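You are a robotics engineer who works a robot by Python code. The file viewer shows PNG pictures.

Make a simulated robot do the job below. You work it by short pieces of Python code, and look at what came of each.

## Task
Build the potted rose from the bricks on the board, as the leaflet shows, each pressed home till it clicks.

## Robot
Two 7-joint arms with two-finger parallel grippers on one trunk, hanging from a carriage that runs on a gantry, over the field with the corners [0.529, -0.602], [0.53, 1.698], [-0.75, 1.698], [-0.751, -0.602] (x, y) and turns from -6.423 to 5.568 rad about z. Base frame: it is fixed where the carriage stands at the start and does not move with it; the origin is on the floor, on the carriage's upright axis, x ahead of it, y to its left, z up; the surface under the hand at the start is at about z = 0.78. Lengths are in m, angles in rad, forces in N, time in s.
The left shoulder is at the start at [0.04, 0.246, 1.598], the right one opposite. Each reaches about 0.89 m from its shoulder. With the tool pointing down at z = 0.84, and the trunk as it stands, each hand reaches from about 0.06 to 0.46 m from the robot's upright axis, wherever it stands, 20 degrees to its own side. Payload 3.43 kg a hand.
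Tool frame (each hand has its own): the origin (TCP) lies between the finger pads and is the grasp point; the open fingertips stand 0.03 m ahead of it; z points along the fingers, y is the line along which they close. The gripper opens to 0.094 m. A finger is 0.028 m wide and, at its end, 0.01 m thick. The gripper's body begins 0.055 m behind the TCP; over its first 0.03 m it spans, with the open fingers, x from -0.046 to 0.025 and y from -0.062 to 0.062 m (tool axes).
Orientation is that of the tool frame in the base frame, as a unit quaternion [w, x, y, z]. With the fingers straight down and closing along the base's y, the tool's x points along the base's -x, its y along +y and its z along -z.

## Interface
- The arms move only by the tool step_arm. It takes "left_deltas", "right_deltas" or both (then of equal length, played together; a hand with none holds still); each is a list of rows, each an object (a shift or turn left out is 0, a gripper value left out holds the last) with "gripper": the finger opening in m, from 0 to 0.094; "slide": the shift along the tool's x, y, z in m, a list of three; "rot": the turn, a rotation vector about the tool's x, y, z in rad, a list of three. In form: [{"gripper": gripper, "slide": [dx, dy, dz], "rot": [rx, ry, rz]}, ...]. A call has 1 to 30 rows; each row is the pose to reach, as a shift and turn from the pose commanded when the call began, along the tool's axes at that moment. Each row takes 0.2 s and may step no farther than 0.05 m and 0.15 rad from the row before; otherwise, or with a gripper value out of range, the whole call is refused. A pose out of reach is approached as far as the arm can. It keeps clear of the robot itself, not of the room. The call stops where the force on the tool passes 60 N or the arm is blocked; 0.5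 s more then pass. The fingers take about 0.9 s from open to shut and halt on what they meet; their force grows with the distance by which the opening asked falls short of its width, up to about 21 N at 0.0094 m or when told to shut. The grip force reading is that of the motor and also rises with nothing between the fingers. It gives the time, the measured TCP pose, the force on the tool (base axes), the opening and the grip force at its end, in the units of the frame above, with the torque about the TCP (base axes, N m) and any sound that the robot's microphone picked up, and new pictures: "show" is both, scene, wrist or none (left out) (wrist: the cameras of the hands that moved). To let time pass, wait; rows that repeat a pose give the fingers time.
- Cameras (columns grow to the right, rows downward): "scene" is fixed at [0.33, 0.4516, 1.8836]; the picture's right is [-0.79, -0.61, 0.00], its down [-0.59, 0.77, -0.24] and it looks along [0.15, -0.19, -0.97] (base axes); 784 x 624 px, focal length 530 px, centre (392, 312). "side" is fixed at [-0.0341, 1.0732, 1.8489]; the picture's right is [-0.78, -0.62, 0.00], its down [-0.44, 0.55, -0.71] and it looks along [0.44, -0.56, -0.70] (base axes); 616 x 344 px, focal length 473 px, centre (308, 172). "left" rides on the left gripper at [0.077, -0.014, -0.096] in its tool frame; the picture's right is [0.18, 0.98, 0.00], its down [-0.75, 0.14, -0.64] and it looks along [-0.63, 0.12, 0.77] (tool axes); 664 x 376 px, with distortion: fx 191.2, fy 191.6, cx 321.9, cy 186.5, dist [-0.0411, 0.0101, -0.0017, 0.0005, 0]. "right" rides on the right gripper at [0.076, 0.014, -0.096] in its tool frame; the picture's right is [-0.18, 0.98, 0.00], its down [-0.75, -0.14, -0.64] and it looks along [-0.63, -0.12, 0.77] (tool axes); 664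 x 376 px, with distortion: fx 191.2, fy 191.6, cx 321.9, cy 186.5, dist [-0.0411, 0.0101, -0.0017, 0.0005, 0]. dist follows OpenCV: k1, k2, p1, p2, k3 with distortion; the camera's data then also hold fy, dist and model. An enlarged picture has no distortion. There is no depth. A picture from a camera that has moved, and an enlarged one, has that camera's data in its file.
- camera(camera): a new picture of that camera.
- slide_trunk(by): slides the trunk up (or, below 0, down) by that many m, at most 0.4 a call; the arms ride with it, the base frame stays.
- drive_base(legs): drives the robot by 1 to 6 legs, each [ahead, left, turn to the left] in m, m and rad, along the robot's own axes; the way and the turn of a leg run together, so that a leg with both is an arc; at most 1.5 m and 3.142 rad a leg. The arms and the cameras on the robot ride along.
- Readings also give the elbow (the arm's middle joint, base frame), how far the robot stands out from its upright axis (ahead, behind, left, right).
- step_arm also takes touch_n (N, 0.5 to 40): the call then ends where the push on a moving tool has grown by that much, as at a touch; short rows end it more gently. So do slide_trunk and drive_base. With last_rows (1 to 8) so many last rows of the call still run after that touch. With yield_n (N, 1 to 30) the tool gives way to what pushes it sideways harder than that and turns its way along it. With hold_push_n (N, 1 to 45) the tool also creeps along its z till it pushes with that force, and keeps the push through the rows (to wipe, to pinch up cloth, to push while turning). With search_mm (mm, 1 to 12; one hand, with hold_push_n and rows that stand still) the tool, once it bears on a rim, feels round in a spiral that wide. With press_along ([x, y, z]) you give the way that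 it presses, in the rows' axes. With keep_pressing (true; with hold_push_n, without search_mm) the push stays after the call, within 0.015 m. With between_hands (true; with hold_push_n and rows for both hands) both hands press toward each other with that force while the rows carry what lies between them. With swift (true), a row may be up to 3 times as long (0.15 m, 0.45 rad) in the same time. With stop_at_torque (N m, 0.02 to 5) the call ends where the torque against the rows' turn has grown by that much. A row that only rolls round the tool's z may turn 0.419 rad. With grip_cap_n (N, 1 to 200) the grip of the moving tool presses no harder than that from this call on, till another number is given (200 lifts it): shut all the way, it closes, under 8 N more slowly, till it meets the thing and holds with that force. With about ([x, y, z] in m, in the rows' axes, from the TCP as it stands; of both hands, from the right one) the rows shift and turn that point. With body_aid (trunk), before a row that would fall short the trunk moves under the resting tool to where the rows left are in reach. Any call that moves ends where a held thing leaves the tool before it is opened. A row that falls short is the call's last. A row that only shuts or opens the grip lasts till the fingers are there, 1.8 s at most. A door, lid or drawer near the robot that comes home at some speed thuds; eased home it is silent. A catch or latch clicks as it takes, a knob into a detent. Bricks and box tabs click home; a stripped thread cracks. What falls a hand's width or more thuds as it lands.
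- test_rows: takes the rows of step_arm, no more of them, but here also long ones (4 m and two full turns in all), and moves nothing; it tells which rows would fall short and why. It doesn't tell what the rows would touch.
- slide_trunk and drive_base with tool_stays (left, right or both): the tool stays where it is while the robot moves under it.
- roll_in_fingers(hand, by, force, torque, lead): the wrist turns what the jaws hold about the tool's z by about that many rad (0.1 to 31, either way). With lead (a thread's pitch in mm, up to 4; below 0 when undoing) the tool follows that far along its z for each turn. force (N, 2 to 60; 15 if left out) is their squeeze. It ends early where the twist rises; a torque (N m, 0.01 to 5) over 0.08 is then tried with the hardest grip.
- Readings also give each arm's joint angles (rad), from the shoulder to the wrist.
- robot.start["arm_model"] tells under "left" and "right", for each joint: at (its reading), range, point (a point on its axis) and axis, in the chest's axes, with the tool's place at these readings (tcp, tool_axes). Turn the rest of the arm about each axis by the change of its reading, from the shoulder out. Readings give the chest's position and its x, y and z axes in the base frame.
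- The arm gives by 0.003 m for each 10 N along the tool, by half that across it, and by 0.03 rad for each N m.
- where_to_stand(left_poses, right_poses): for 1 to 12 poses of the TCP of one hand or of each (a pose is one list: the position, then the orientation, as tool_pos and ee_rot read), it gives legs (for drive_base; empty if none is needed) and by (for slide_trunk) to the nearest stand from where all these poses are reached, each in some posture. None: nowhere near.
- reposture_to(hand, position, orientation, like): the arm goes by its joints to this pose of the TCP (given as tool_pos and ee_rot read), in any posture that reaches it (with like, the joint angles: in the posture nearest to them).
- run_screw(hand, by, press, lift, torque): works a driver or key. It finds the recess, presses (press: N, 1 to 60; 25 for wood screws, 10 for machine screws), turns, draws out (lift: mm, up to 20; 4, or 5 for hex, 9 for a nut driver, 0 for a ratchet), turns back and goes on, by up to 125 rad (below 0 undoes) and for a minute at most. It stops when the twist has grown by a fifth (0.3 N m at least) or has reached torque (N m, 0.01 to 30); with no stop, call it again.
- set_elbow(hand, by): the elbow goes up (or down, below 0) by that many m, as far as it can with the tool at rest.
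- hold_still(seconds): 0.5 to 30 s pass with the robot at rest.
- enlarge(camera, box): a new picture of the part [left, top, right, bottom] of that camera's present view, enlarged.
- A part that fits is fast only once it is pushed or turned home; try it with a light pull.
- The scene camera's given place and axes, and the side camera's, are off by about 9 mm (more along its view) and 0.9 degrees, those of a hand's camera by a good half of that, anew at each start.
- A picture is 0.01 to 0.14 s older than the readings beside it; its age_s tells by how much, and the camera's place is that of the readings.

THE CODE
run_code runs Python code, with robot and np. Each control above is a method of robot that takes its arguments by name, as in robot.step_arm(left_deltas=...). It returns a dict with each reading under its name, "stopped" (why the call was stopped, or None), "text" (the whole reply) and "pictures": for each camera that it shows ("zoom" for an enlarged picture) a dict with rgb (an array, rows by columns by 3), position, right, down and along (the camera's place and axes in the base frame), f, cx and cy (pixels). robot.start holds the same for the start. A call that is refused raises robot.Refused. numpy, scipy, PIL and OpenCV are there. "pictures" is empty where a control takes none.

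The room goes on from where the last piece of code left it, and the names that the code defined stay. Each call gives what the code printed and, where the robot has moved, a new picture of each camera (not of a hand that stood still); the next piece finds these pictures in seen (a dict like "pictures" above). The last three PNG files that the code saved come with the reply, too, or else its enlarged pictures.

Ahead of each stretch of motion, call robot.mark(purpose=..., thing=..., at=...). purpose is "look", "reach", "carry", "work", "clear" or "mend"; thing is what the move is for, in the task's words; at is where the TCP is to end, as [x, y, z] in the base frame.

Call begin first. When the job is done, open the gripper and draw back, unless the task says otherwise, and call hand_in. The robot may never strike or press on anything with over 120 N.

Request:
begin()

```text
The code runs in /workdir/runs/start0.
time: 0.0
left_tool_pos: [0.2589, 0.2939, 1.1239]
left_ee_rot: [0.0, 0.001, 1.0, -0.001]
left_wrist_force: [0.2, 0.1, 0.0]
left_ft_torque: [-0.04, -0.02, 0.03]
left_grip_width: 0.0944
left_gripper_force: 0.1
left_joint angles: [-0.501, -0.077, 0.161, 2.236, 0.065, -1.731, -0.241]
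left_elbow: [-0.0954, 0.2263, 1.286]
right_tool_pos: [0.4633, -0.0237, 1.0673]
right_ee_rot: [0.0, 0.0, 1.0, 0.0]
right_wrist_force: [0.1, -0.1, 0.2]
right_ft_torque: [0.01, -0.02, -0.02]
right_grip_width: 0.094
right_gripper_force: 0.1
right_joint angles: [0.229, -0.119, -0.464, 1.342, -0.04, -1.599, 0.518]
right_elbow: [0.1443, -0.1889, 1.2783]
trunk travel left (down, up): [-0.751, 0.03]
robot x, y, heading: [-0.0029, 0.001, 0.004]
stands out: [0.515, 0.163, 0.356, 0.31]
chest position: [-0.0003, -0.0017, 1.5981]
chest axes: [[1.0, 0.0, 0.0], [0.0, 1.0, 0.0], [0.0, 0.0, 1.0]]
at 0 s; pictures: scene, right, left, side
```

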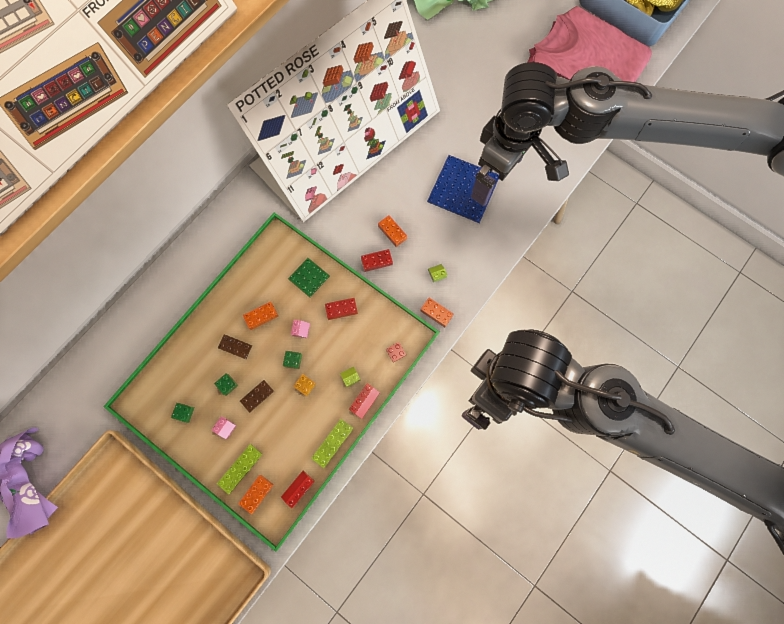

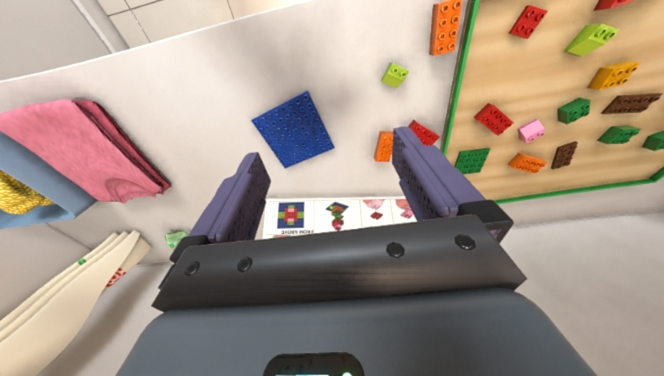

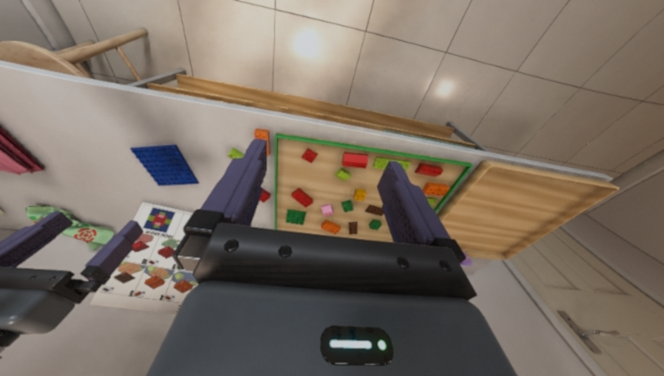

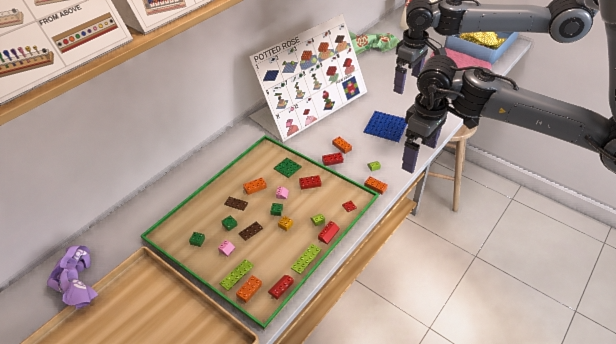

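```python
import cv2, os
from PIL import Image
print(os.getcwd())
print(robot.start.keys())
r = robot.enlarge(camera="scene", box=[220,0,450,230])
p=r['pictures']['zoom']
print(p['rgb'].shape, {k:v for k,v in p.items() if k!='rgb'})
print(r['text'])
```

```text
/workdir/runs/start0
dict_keys(['stopped', 'text', 'time', 'left_tool_pos', 'left_ee_rot', 'left_wrist_force', 'left_ft_torque', 'left_grip_width', 'left_gripper_force', 'left_joint angles', 'left_elbow', 'right_tool_pos', 'right_ee_rot', 'right_wrist_force', 'right_ft_torque', 'right_grip_width', 'right_gripper_force', 'right_joint angles', 'right_elbow', 'trunk travel left (down, up)', 'robot x, y, heading', 'stands out', 'chest position', 'chest axes', 'pictures', 'arm_model'])
(624, 784, 3) {'position': array([0.33  , 0.4516, 1.8836]), 'right': array([-0.7904, -0.6125,  0.    ]), 'down': array([-0.5944,  0.767 , -0.2417]), 'along': array([ 0.1481, -0.1911, -0.9703]), 'f': 1439.3, 'cx': 546.6, 'cy': 846.5, 'age_s': 0.078}
2.71 times; it has an f, cx and cy of its own
at 0 s; pictures: 002_zoom.png
```

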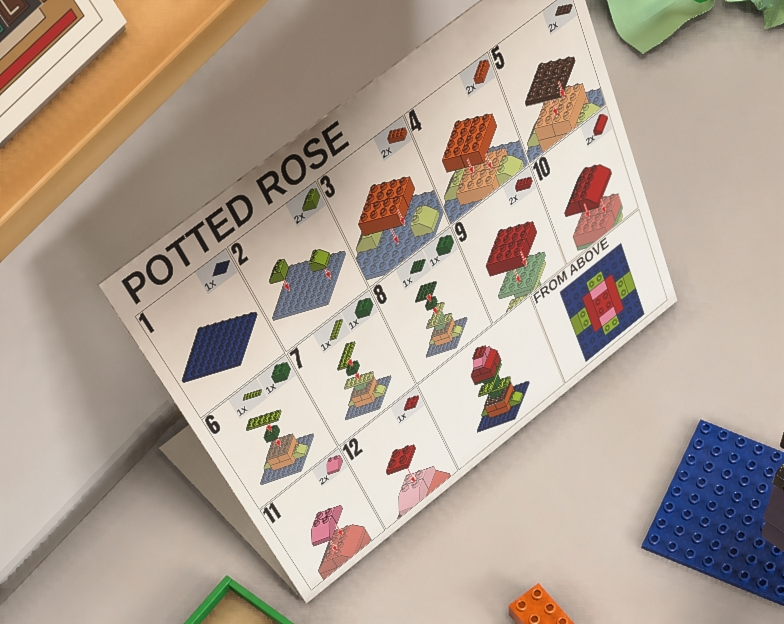

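```python
S0 = robot.start['pictures']['scene']
print({k:v for k,v in S0.items() if k!='rgb'})
def save(name, img):
    Image.fromarray(np.clip(img,0,255).astype(np.uint8)).save(name)
def zoom(cam, box):
    return robot.enlarge(camera=cam, box=[float(b) for b in box])['pictures']['zoom']
def mosaic(cam, box, z=6, base=None):
    # big picture of box at z times
    base = base or S0
    H,W = base['rgb'].shape[:2]
    w,h = W/z, H/z
    out = np.zeros((int((box[3]-box[1])*z), int((box[2]-box[0])*z),3),np.float32)
    wt = np.zeros(out.shape[:2],np.float32)
    xs = np.linspace(box[0], box[2]-w, max(1,int(np.ceil((box[2]-box[0]-w)/(w*0.9)))+1))
    ys = np.linspace(box[1], box[3]-h, max(1,int(np.ceil((box[3]-box[1]-h)/(h*0.9)))+1))
    for x in xs:
        for y in ys:
            p = zoom(cam,[x,y,x+w,y+h])
            k = p['f']/base['f']
            # zoom px = k*(u-cx)+pcx ; out px = z*(u-box0)
            s = z/k
            M = np.array([[s,0,z*(base['cx']-box[0])-s*p['cx']],[0,s,z*(base['cy']-box[1])-s*p['cy']]])
            im = cv2.warpAffine(p['rgb'].astype(np.float32),M,out.shape[1::-1],flags=cv2.INTER_CUBIC,borderMode=cv2.BORDER_REPLICATE)
            m = cv2.warpAffine(np.ones(p['rgb'].shape[:2],np.float32),M,out.shape[1::-1])
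            out += im*m[...,None]; wt+=m
    out/=np.maximum(wt,1e-3)[...,None]
    cam_ = dict(base); cam_['rgb']=out; cam_['f']=base['f']*z; cam_['cx']=z*(base['cx']-box[0]); cam_['cy']=z*(base['cy']-box[1])
    return cam_
L = mosaic('scene',[220,0,450,230])
# corners from 2.71 zoom
def z2o(u,v): return ((u-546.6)/1439.3*530+392, (v-846.5)/1439.3*530+312)
cs=[z2o(99,285),z2o(570,-33),z2o(677,301),z2o(308,601)]
src=np.float32([[(c[0]-220)*6,c[1]*6] for c in cs])
Hm=cv2.getPerspectiveTransform(src,np.float32([[0,0],[2000,0],[2000,1500],[0,1500]]))
R=cv2.warpPerspective(L['rgb'],Hm,(2000,1500),flags=cv2.INTER_CUBIC)
save('leaf.png',R)
```

```text
{'position': array([0.33  , 0.4516, 1.8836]), 'right': array([-0.7904, -0.6125,  0.    ]), 'down': array([-0.5944,  0.767 , -0.2417]), 'along': array([ 0.1481, -0.1911, -0.9703]), 'f': 530.5, 'cx': 392.0, 'cy': 312.0, 'age_s': 0.078}
at 0 s; pictures: leaf.png
```

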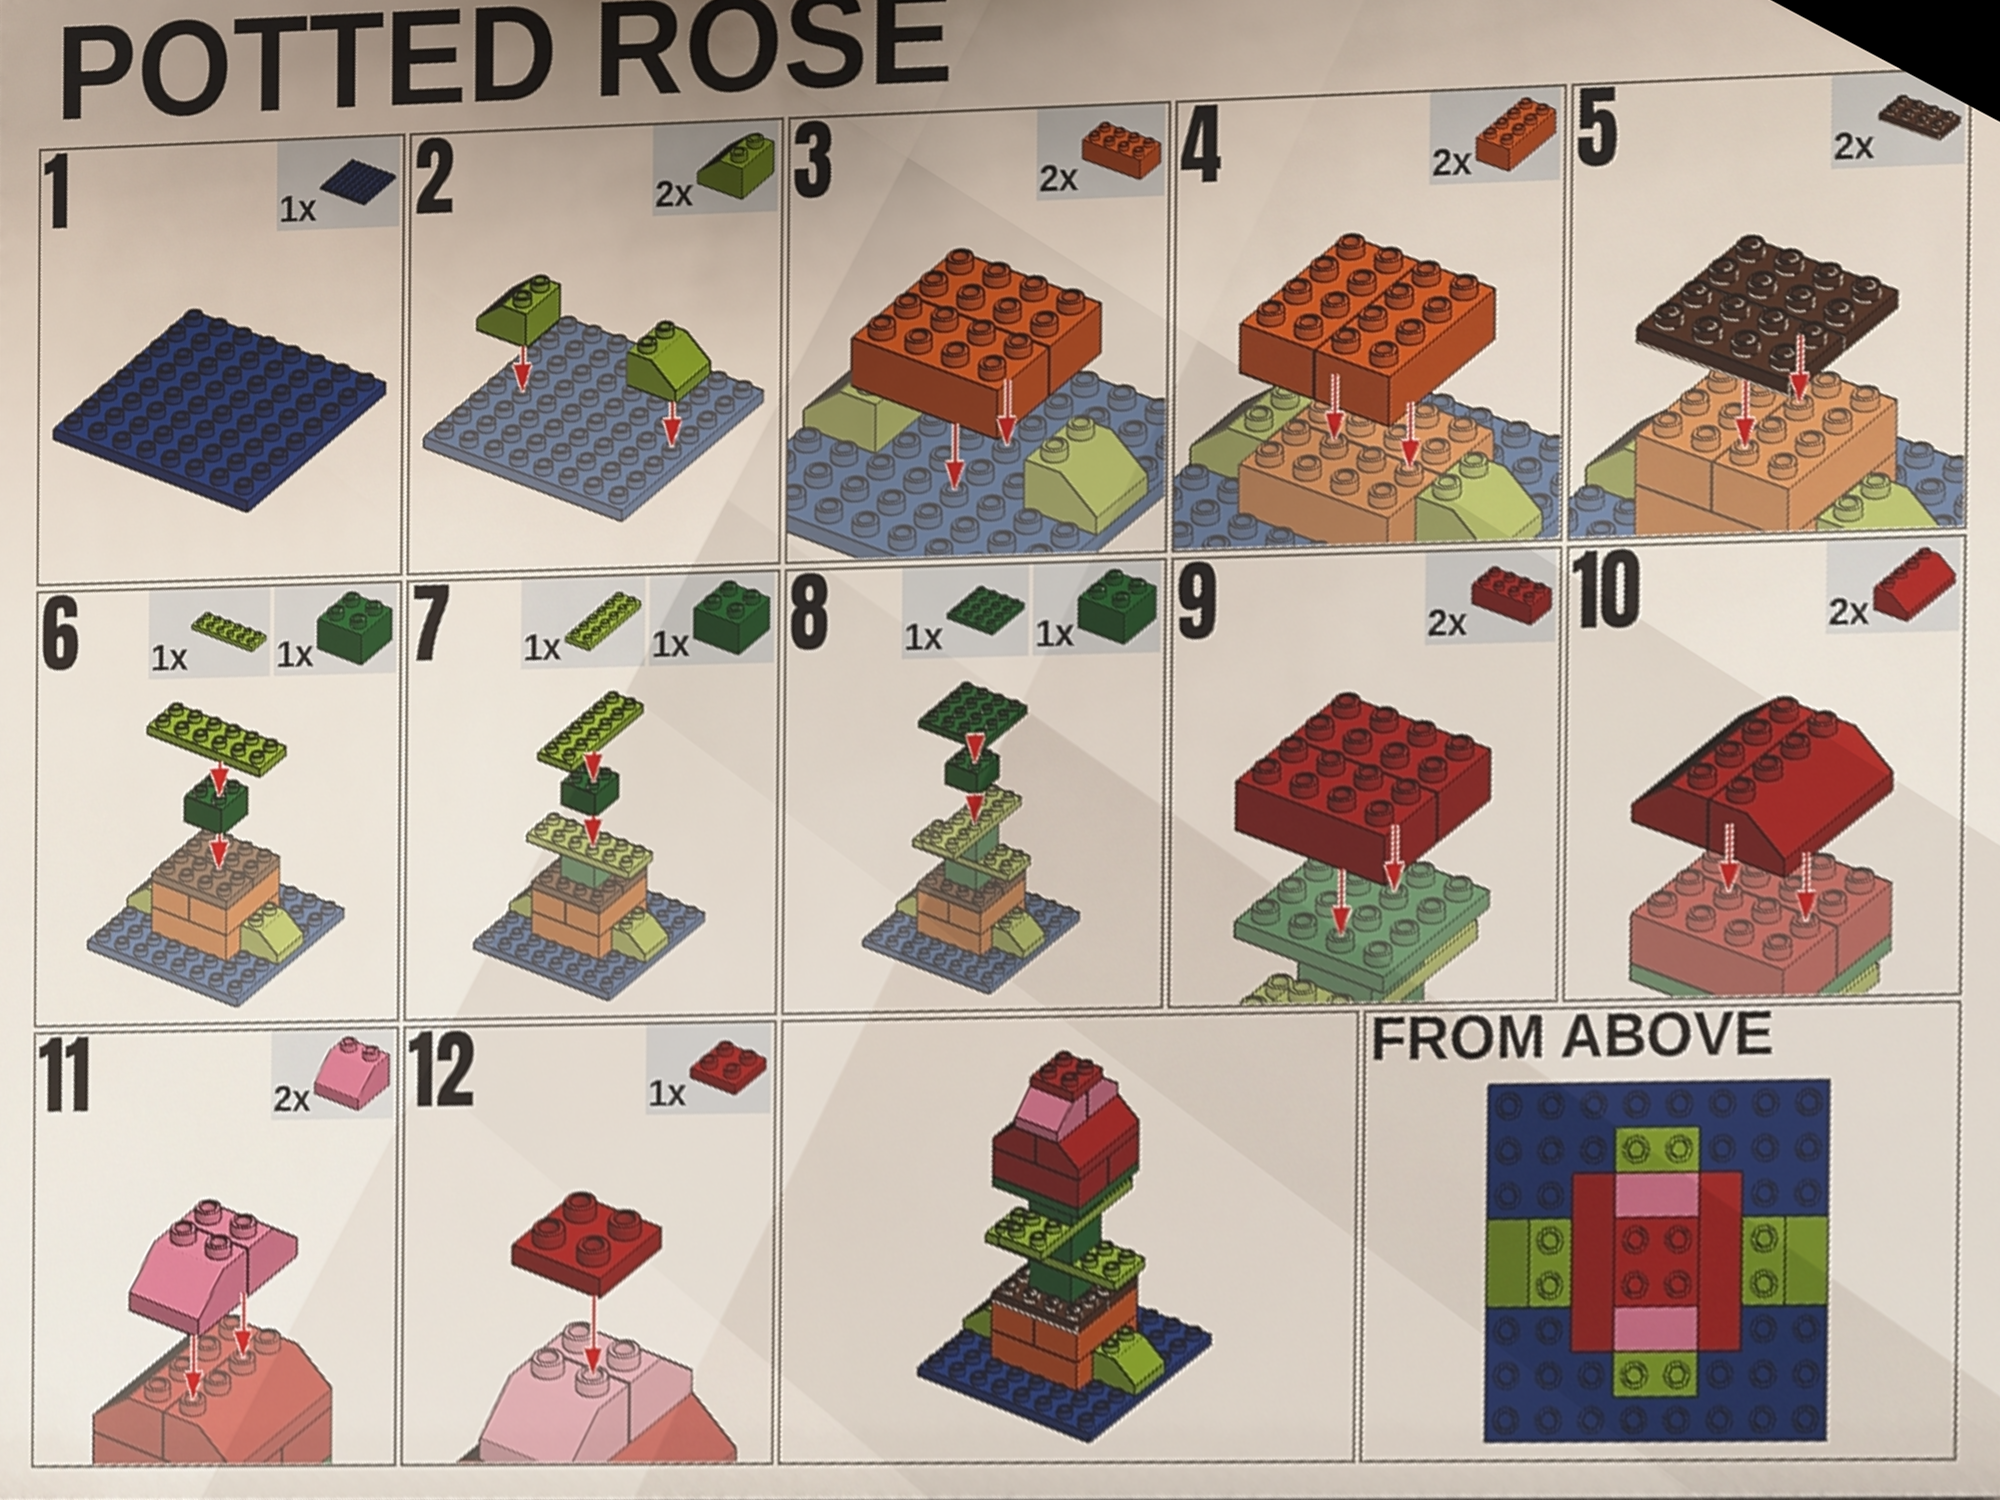

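```python
B = mosaic('scene',[100,140,510,560])
print(B['rgb'].shape)
save('b1.png',B['rgb'][0:1300,900:2460])
save('b2.png',B['rgb'][900:2400,300:2000])
```

```text
(2520, 2460, 3)
at 0 s; pictures: b1.png, b2.png
```

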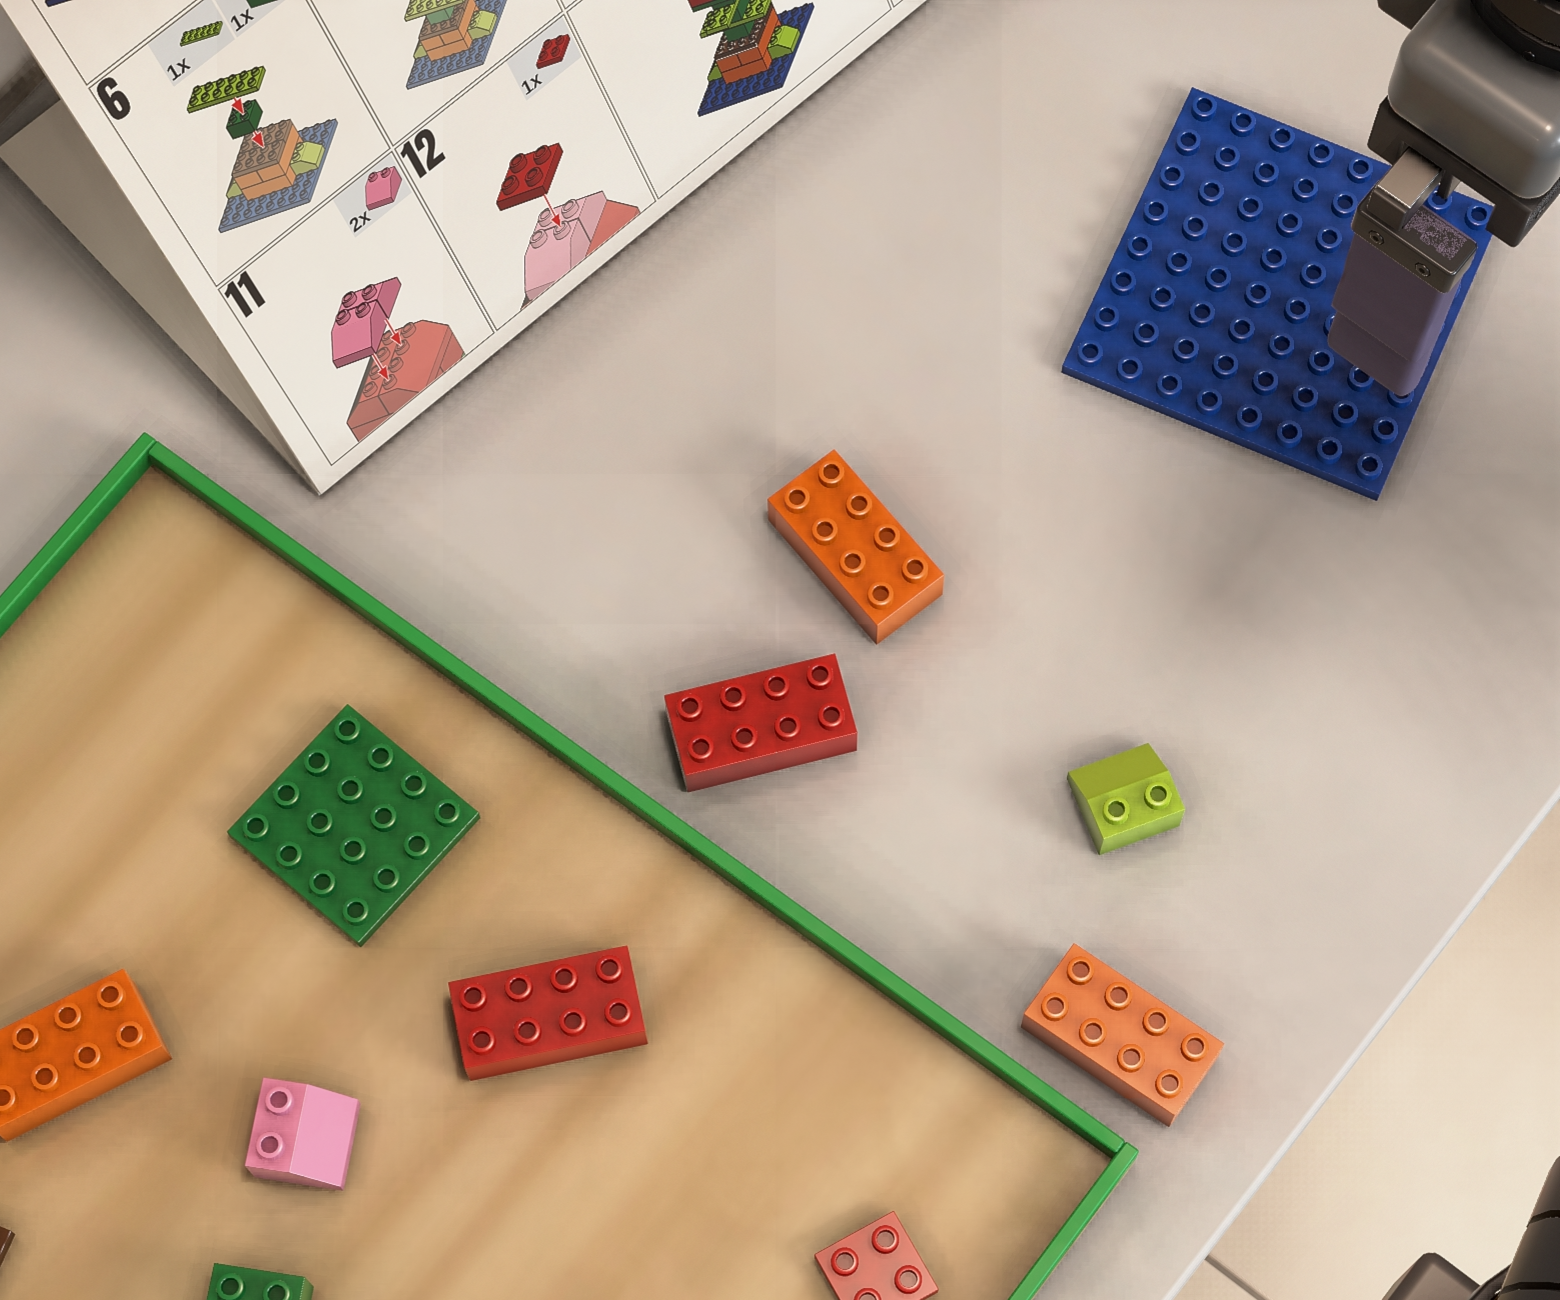

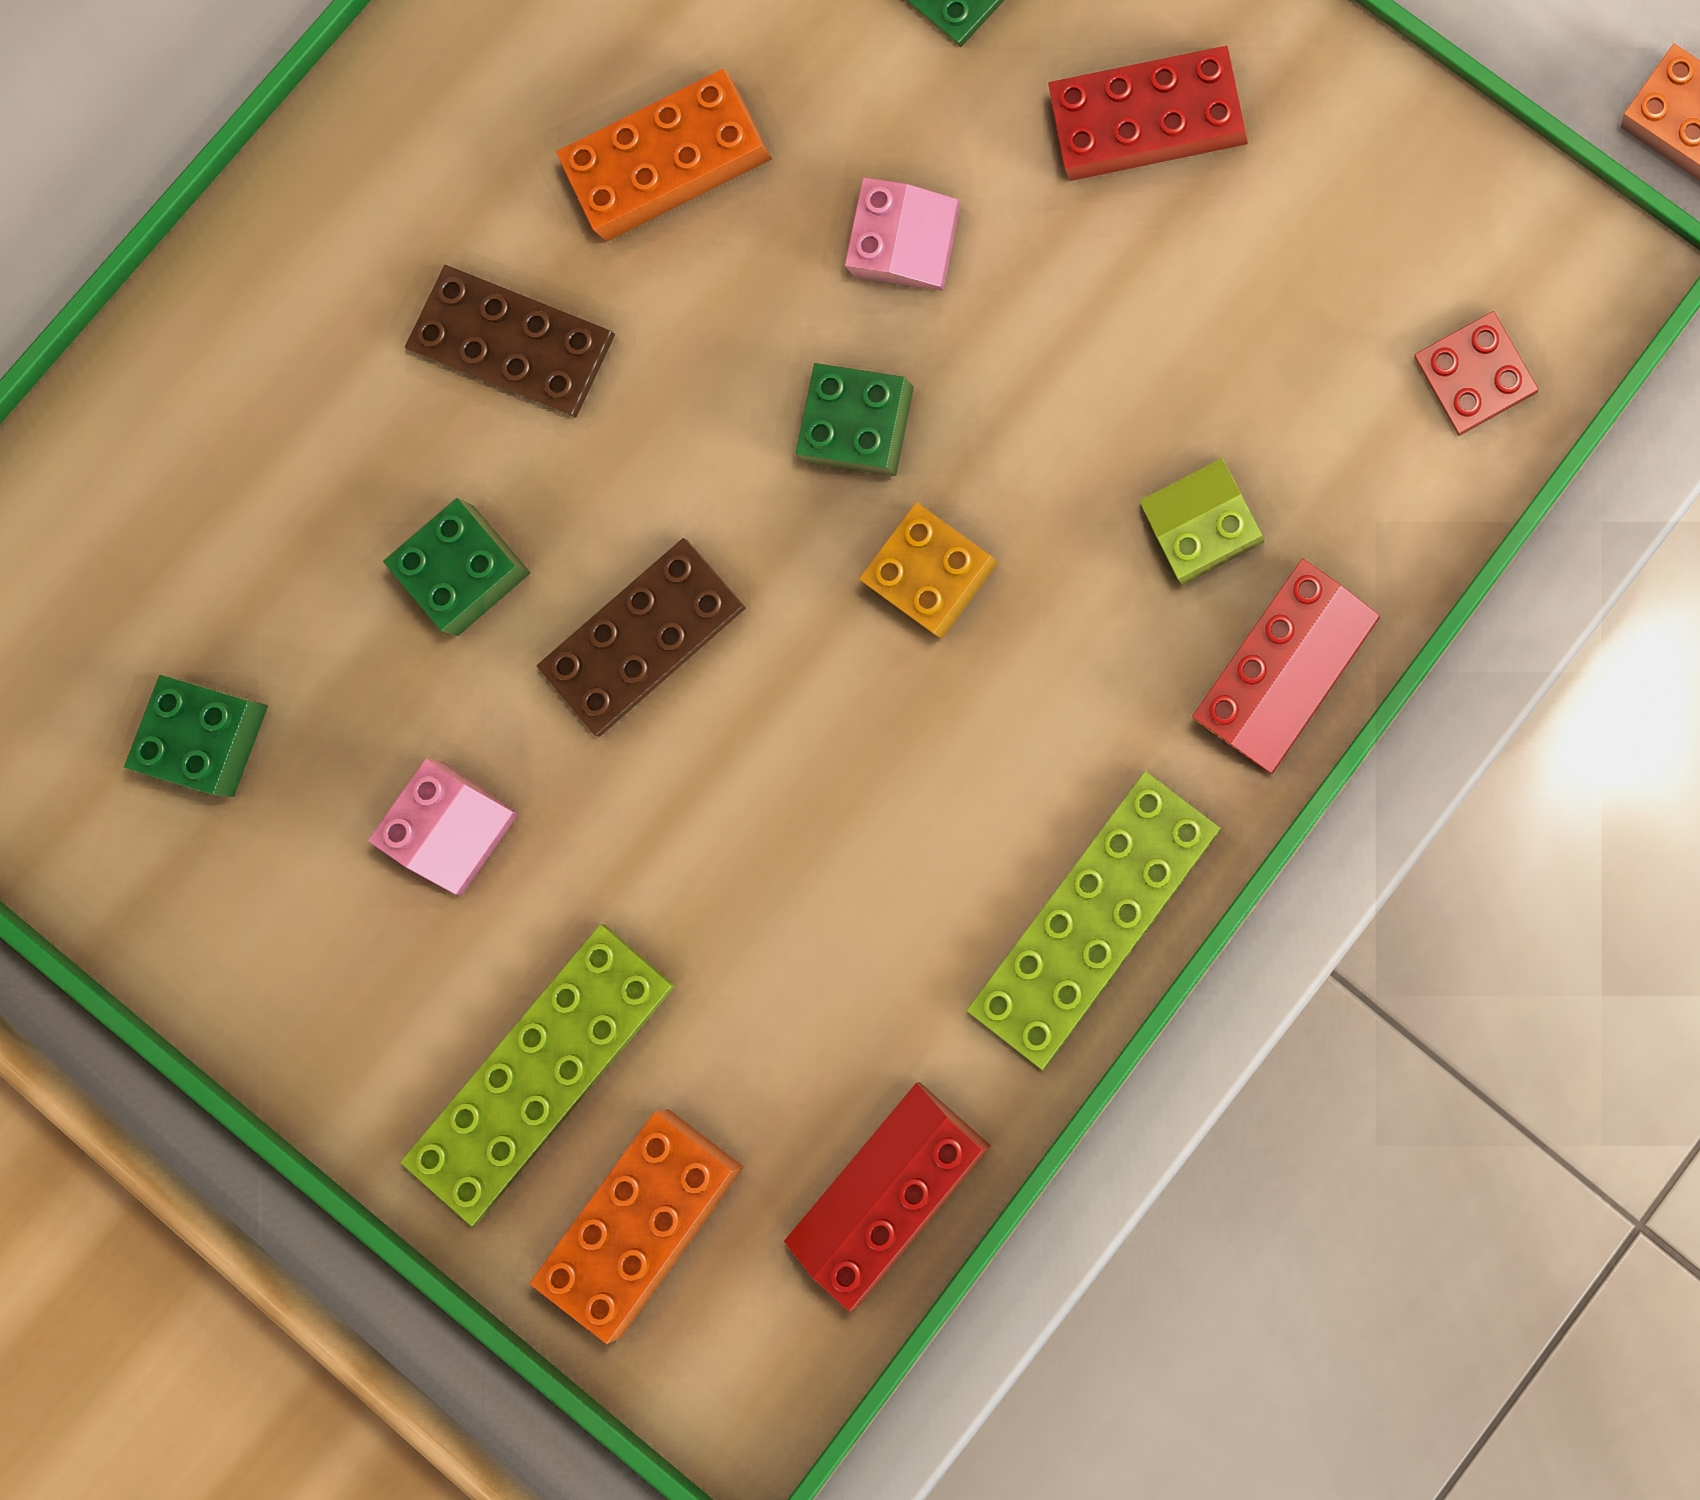

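```python
import pickle, json
for c in ['side','right','left']:
    print(c,{k:v for k,v in robot.start['pictures'][c].items() if k!='rgb'})
print(robot.start['arm_model'])
D0=robot.start['pictures']['side']
Dm = mosaic('side',[140,100,420,330],base=D0)
save('side.png',Dm['rgb'])
p=zoom('right',[230,60,360,180]); print({k:v for k,v in p.items() if k!='rgb'}); save('r1.png',p['rgb'])
p=zoom('right',[370,0,664,190]); print({k:v for k,v in p.items() if k!='rgb'}); save('r2.png',p['rgb'])
```

```text
side {'position': array([-0.0341,  1.0732,  1.8489]), 'right': array([-0.782 , -0.6233,  0.    ]), 'down': array([-0.4384,  0.55  , -0.7108]), 'along': array([ 0.443 , -0.5558, -0.7034]), 'f': 472.6, 'cx': 308.0, 'cy': 172.0, 'age_s': 0.086}
right {'position': array([ 0.3851, -0.0078,  1.1638]), 'right': array([ 0.1835,  0.983 , -0.0012]), 'down': array([ 0.7546, -0.1401,  0.641 ]), 'along': array([ 0.63  , -0.1185, -0.7675]), 'f': 191.2, 'cx': 321.9, 'cy': 186.5, 'fy': 191.6, 'dist': array([-0.0411,  0.0101, -0.0017,  0.0005,  0.    ]), 'model': 'radial', 'age_s': 0.077}
left {'position': array([0.1824, 0.2788, 1.2187]), 'right': array([-1.844e-01,  9.828e-01,  3.000e-04]), 'down': array([0.7543, 0.1414, 0.6411]), 'along': array([ 0.63  ,  0.1185, -0.7675]), 'f': 191.2, 'cx': 321.9, 'cy': 186.5, 'fy': 191.6, 'dist': array([-0.0411,  0.0101, -0.0017,  0.0005,  0.    ]), 'model': 'radial', 'age_s': 0.064}
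{'left': {'at': [-0.50056, -0.07679, 0.16057, 2.23612, 0.06458, -1.73084, -0.2412], 'range': [[-1.15192, 2.96706], [-0.40143, 2.56563], [-2.56563, 2.56563], [0.03491, 2.51327], [-1.46608, 1.46608], [-2.00713, 2.00713], [-3.00197, 3.00197]], 'point': [[0.04, 0.1732, 0.0], [0.04, 0.2462, 0.0], [-0.0086, 0.2384, -0.0889], [-0.0952, 0.2252, -0.3115], [0.1848, 0.2753, -0.2974], [0.2597, 0.2937, -0.2849], [0.2597, 0.2937, -0.3399]], 'axis': [[0.0, -1.0, 0.0], [0.8773, 0.0, -0.4799], [0.4785, 0.0767, 0.8748], [0.1765, -0.9842, -0.0103], [-0.1546, -0.0381, 0.9872], [0.2389, -0.971, 0.0], [0.0001, 0.0, 1.0]], 'slides': [False, False, False, False, False, False, False], 'tcp': [0.2597, 0.2937, -0.4749], 'tool_axes': [[-1.0, 0.0, 0.0001], [0.0, 1.0, 0.0], [-0.0001, 0.0, -1.0]]}, 'right': {'at': [0.22794, -0.11798, -0.46478, 1.34233, -0.04032, -1.59837, 0.51889], 'range': [[-1.15192, 2.96706], [-0.40143, 2.56563], [-2.56563, 2.56563], [0.03491, 2.51327], [-1.46608, 1.46608], [-2.00713, 2.00713], [-3.00197, 3.00197]], 'point': [[0.04, -0.1732, 0.0], [0.04, -0.2462, 0.0], [0.0628, -0.2342, -0.0983], [0.1429, -0.1924, -0.3198], [0.3948, -0.0617, -0.3432], [0.4626, -0.023, -0.3411], [0.4626, -0.023, -0.3961]], 'axis': [[0.0, -1.0, 0.0], [-0.9741, 0.0, -0.2259], [0.2244, 0.1176, -0.9674], [0.4604, -0.8877, -0.0012], [0.024, 0.0138, -0.9996], [0.4959, -0.8684, 0.0], [0.0, 0.0001, -1.0]], 'slides': [False, False, False, False, False, False, False], 'tcp': [0.4626, -0.023, -0.5311], 'tool_axes': [[-1.0, 0.0, 0.0], [0.0, 1.0, 0.0001], [0.0, 0.0001, -1.0]]}}
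{'position': array([ 0.3851, -0.0078,  1.1638]), 'right': array([ 0.1835,  0.983 , -0.0012]), 'down': array([ 0.7546, -0.1401,  0.641 ]), 'along': array([ 0.63  , -0.1185, -0.7675]), 'f': 588.6, 'cx': 417.2, 'cy': 396.5, 'age_s': 0.077}
{'position': array([ 0.3851, -0.0078,  1.1638]), 'right': array([ 0.1835,  0.983 , -0.0012]), 'down': array([ 0.7546, -0.1401,  0.641 ]), 'along': array([ 0.63  , -0.1185, -0.7675]), 'f': 365.2, 'cx': -10.4, 'cy': 367.7, 'age_s': 0.077}
at 0 s; pictures: side.png, r1.png, r2.png
```

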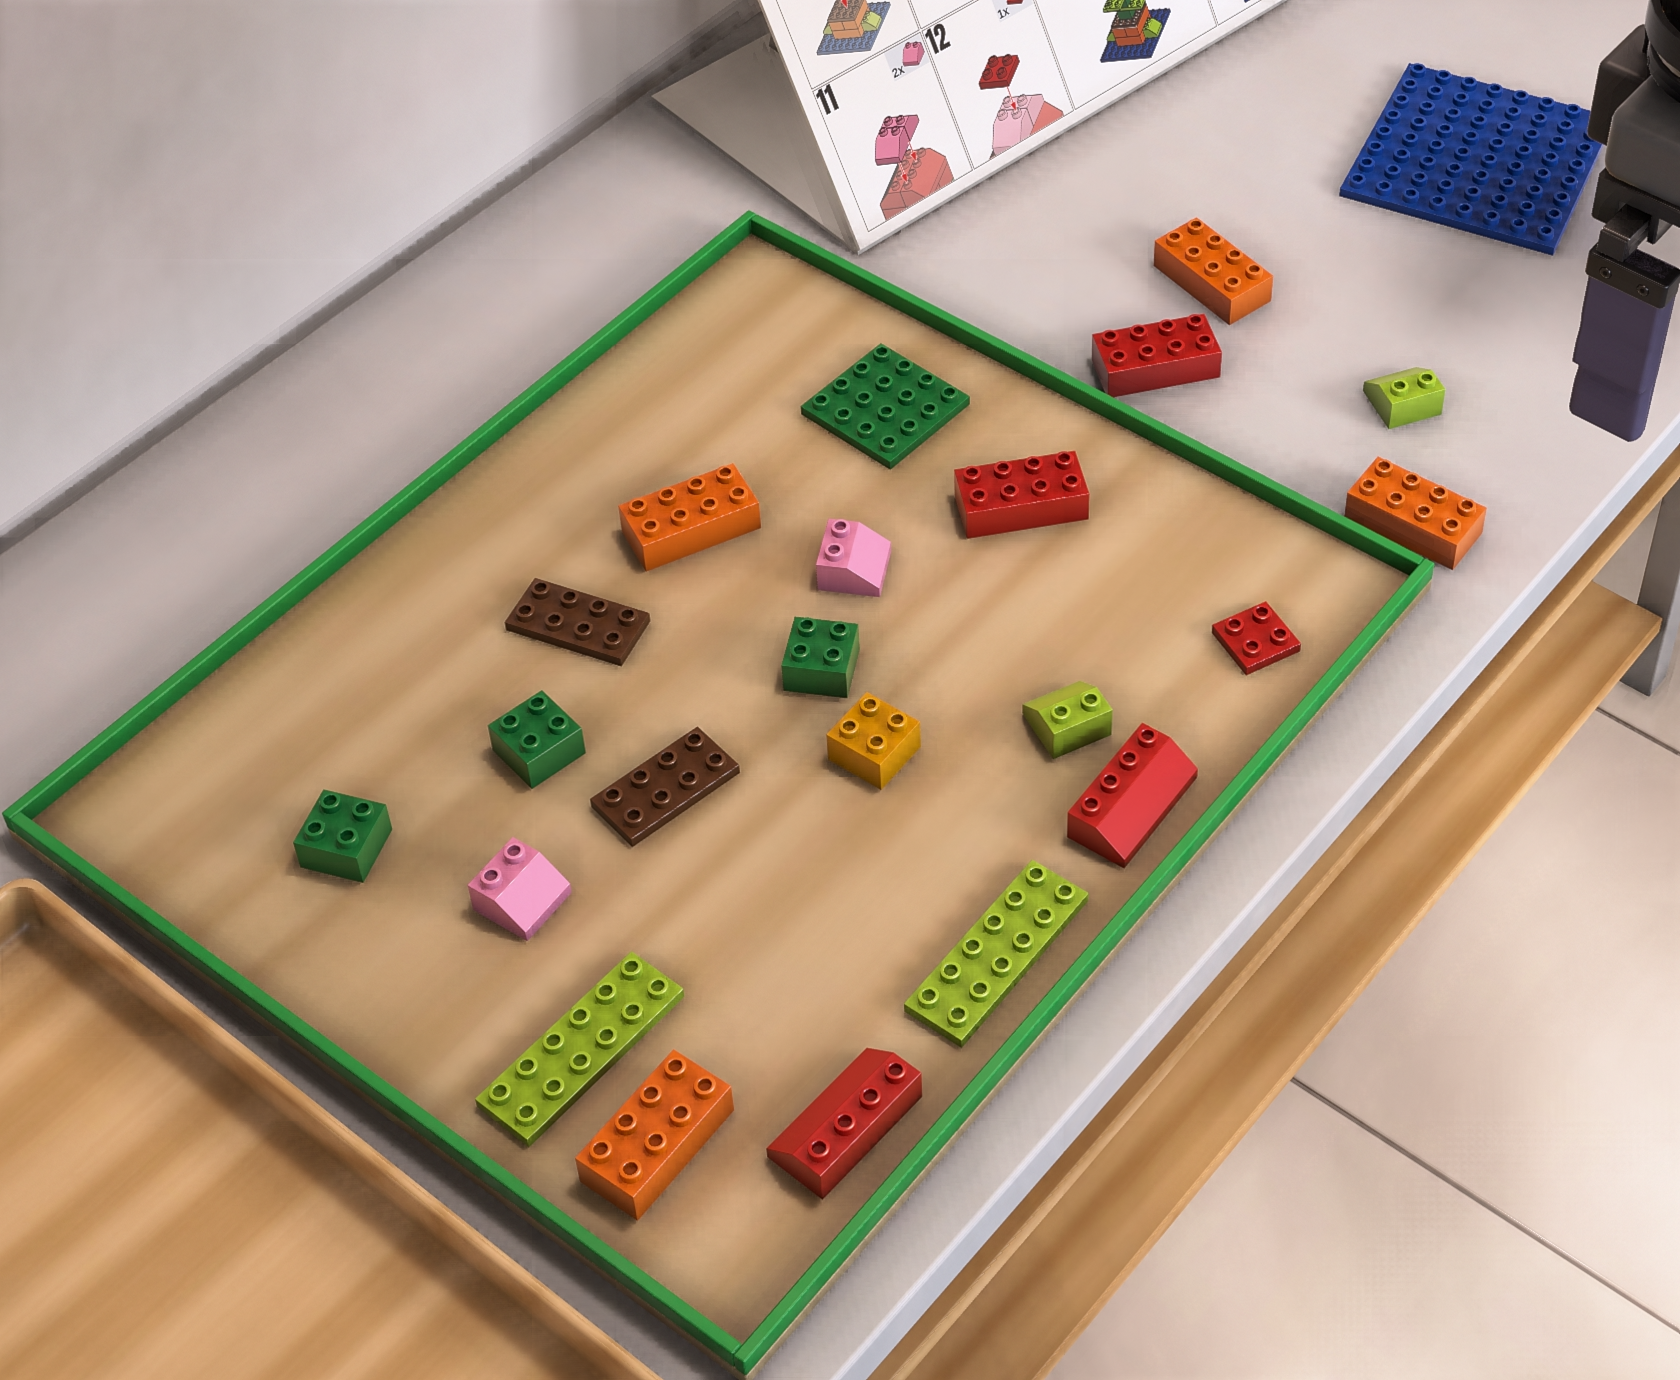

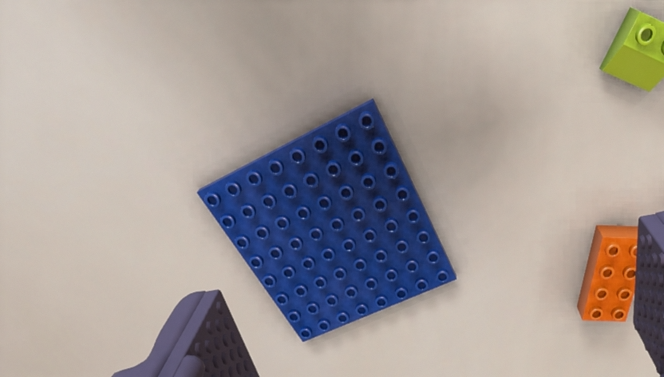

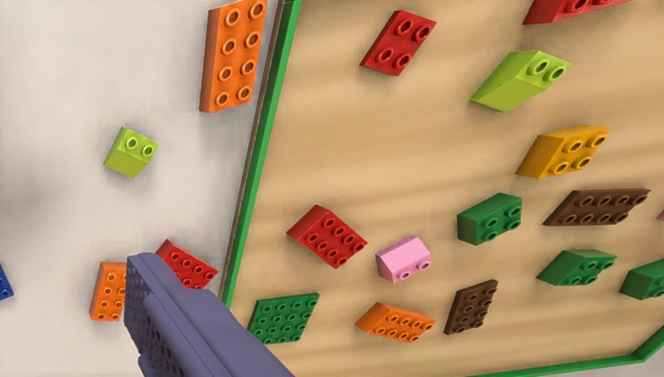

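```python
from scipy.spatial.transform import Rotation as Rot
from scipy.optimize import least_squares
def camR(c): 
    M=np.array([c['right'],c['down'],c['along']]).T
    u,_,vt=np.linalg.svd(M); return u@vt
def ray(c,uv):
    uv=np.atleast_2d(np.array(uv,float))
    d=np.c_[(uv[:,0]-c['cx'])/c['f'],(uv[:,1]-c['cy'])/c['f'],np.ones(len(uv))]
    return d@camR(c).T
def onz(c,uv,z):
    d=ray(c,uv); o=np.array(c['position']); t=(z-o[2])/d[:,2]; return o+d*t[:,None]
def proj(c,P):
    q=(np.atleast_2d(P)-c['position'])@camR(c)
    return np.c_[q[:,0]/q[:,2]*c['f']+c['cx'],q[:,1]/q[:,2]*c['f']+c['cy']]
def b1(l): return np.array(l,float)+[900,0]
def b2(l): return np.array(l,float)+[300,900]
# corner studs in order round the brick
raw={
'BP':b1([(1204,106),(1090,352),(1369,465),(1477,214)]),
'O1':b1([(830,472),(796,498),(880,595),(914,569)]),
'R1':b1([(689,707),(700,748),(831,716),(820,675)]),
'O2':b1([(1079,970),(1054,1006),(1169,1084),(1194,1047)]),
'G44':b1([(347,729),(255,827),(356,910),(447,812)]),
'R2':b1([(473,996),(482,1041),(618,1013),(609,969)]),
'O3':b2([(581,157),(601,198),(730,134),(710,95)]),
'BR1':b2([(451,290),(430,333),(558,384),(578,341)]),
'G1':b2([(829,386),(820,433),(867,440),(876,393)]),
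'RP':b2([(1485,338),(1443,361),(1467,402),(1508,379)]),
'Y':b2([(918,532),(888,572),(927,600),(957,560)]),
'G2':b2([(449,528),(411,560),(441,597),(480,564)]),
'BR2':b2([(707,603),(677,568),(565,666),(595,701)]),
'G3':b2([(167,702),(149,750),(195,764),(213,716)]),
'L1':b2([(1186,832),(1148,803),(997,1005),(1036,1035)]),
'L2':b2([(635,989),(598,958),(429,1159),(466,1192)]),
'O4':b2([(695,1177),(656,1146),(560,1278),(599,1309)]),
'LS1':b1([(1116,810),(1157,795)]),
'LS2':b2([(1187,546),(1229,524)]),
'P1':b2([(879,200),(870,244)]),
'P2':b2([(427,790),(397,832)]),
'RS1':b2([(1307,589),(1223,709)]),
'RS2':b2([(846,1276),(947,1153)][::1]),
}
for k,v in raw.items():
    P=onz(B,v,0.80)
    print(k,P.mean(0).round(4),np.linalg.norm(np.diff(np.r_[P,P[:1]],axis=0),axis=1).round(4))
# triangulate a few with side
def tri(obs):
    A=np.zeros((3,3));b=np.zeros(3)
    for c,uv in obs:
        d=ray(c,uv)[0]; d/=np.linalg.norm(d); M=np.eye(3)-np.outer(d,d); A+=M; b+=M@c['position']
    return np.linalg.solve(A,b)
for a,s in [(raw['G44'][0],(881,353)),(raw['L2'][3],(526,1113)),(raw['RP'][0],(1261,611)),(raw['BP'][2],(1545,232)),(raw['G3'][0],(330,801)),(raw['O2'][0],(1383,467))]:
    print(tri([(B,a),(Dm,s)]).round(4))
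```

```text
BP [ 0.5441 -0.0881  0.8   ] [0.1108 0.1112 0.1108 0.1107]
O1 [0.6095 0.0893 0.8   ] [0.0161 0.0488 0.016  0.0489]
R1 [0.5943 0.1645 0.8   ] [0.0161 0.0485 0.0161 0.0487]
O2 [0.4211 0.1782 0.8   ] [0.0159 0.0487 0.0161 0.0486]
G44 [0.6845 0.2858 0.8   ] [0.0484 0.0483 0.0479 0.0484]
R2 [0.5866 0.2964 0.8   ] [0.0167 0.0486 0.0164 0.0487]
O3 [0.7129 0.4131 0.8   ] [0.0167 0.0494 0.0162 0.0493]
BR1 [0.7094 0.4963 0.8   ] [0.0163 0.0488 0.0161 0.0486]
G1 [0.5984 0.4438 0.8   ] [0.0164 0.0164 0.0164 0.0165]
RP [0.4372 0.3    0.8   ] [0.0166 0.0165 0.0162 0.0163]
Y [0.5444 0.4682 0.8   ] [0.0166 0.0166 0.0166 0.0166]
G2 [0.6733 0.5665 0.8   ] [0.0162 0.0167 0.0167 0.0167]
BR2 [0.606 0.545 0.8  ] [0.016  0.0486 0.0159 0.0485]
G3 [0.7049 0.6631 0.8   ] [0.0165 0.0165 0.0165 0.0165]
L1 [0.4253 0.5227 0.8   ] [0.016  0.0808 0.0162 0.0807]
L2 [0.5386 0.6729 0.8   ] [0.0162 0.0811 0.0163 0.0813]
O4 [0.4825 0.6897 0.8   ] [0.0163 0.0496 0.0162 0.0494]
LS1 [0.4668 0.1092 0.8   ] [0.0158 0.0158]
LS2 [0.4744 0.4007 0.8   ] [0.016 0.016]
P1 [0.6346 0.387  0.8   ] [0.0159 0.0159]
P2 [0.6264 0.6347 0.8   ] [0.0163 0.0163]
RS1 [0.4352 0.4187 0.8   ] [0.0488 0.0488]
RS2 [0.4164 0.6334 0.8   ] [0.0489 0.0489]
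[0.6953 0.2661 0.833 ]
[0.5212 0.704  0.8275]
[0.4358 0.2934 0.8357]
[ 0.4714 -0.0311  0.8363]
[0.698  0.6489 0.8383]
[0.4399 0.1814 0.8421]
at 0 s; pictures: none, as the robot has not moved
```

```python
def px_of(cam0,P):
    # distorted pixel of base point in a full hand picture
    q=(np.atleast_2d(P)-cam0['position'])@camR(cam0)
    x,y=q[:,0]/q[:,2],q[:,1]/q[:,2]
    if 'dist' in cam0:
        k1,k2,p1,p2,k3=cam0['dist']; r2=x*x+y*y; g=1+k1*r2+k2*r2**2+k3*r2**3
        x,y=x*g+2*p1*x*y+p2*(r2+2*x*x), y*g+p1*(r2+2*y*y)+2*p2*x*y
    return np.c_[x*cam0['f']+cam0['cx'],y*cam0.get('fy',cam0['f'])+cam0['cy']]
p=zoom('right',[240,88,350,150]); print({k:v for k,v in p.items() if k!='rgb'}); save('r1.png',cv2.resize(p['rgb'],None,fx=2,fy=2,interpolation=cv2.INTER_CUBIC))
p=zoom('right',[370,0,480,62]); print({k:v for k,v in p.items() if k!='rgb'}); save('r2.png',cv2.resize(p['rgb'],None,fx=2,fy=2,interpolation=cv2.INTER_CUBIC))
p=zoom('left',[290,135,400,197]); print({k:v for k,v in p.items() if k!='rgb'}); save('l1.png',cv2.resize(p['rgb'],None,fx=2,fy=2,interpolation=cv2.INTER_CUBIC))
print(os.cpu_count())
import time
```

```text
{'position': array([ 0.3851, -0.0078,  1.1638]), 'right': array([ 0.1835,  0.983 , -0.0012]), 'down': array([ 0.7546, -0.1401,  0.641 ]), 'along': array([ 0.63  , -0.1185, -0.7675]), 'f': 1137.7, 'cx': 495.3, 'cy': 593.4, 'age_s': 0.077}
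{'position': array([ 0.3851, -0.0078,  1.1638]), 'right': array([ 0.1835,  0.983 , -0.0012]), 'down': array([ 0.7546, -0.1401,  0.641 ]), 'along': array([ 0.63  , -0.1185, -0.7675]), 'f': 1081.2, 'cx': -269.6, 'cy': 1089.2, 'age_s': 0.077}
{'position': array([0.1824, 0.2788, 1.2187]), 'right': array([-1.844e-01,  9.828e-01,  3.000e-04]), 'down': array([0.7543, 0.1414, 0.6411]), 'along': array([ 0.63  ,  0.1185, -0.7675]), 'f': 1147.4, 'cx': 191.8, 'cy': 311.7, 'age_s': 0.064}
2
at 0 s; pictures: r1.png, r2.png, l1.png
```

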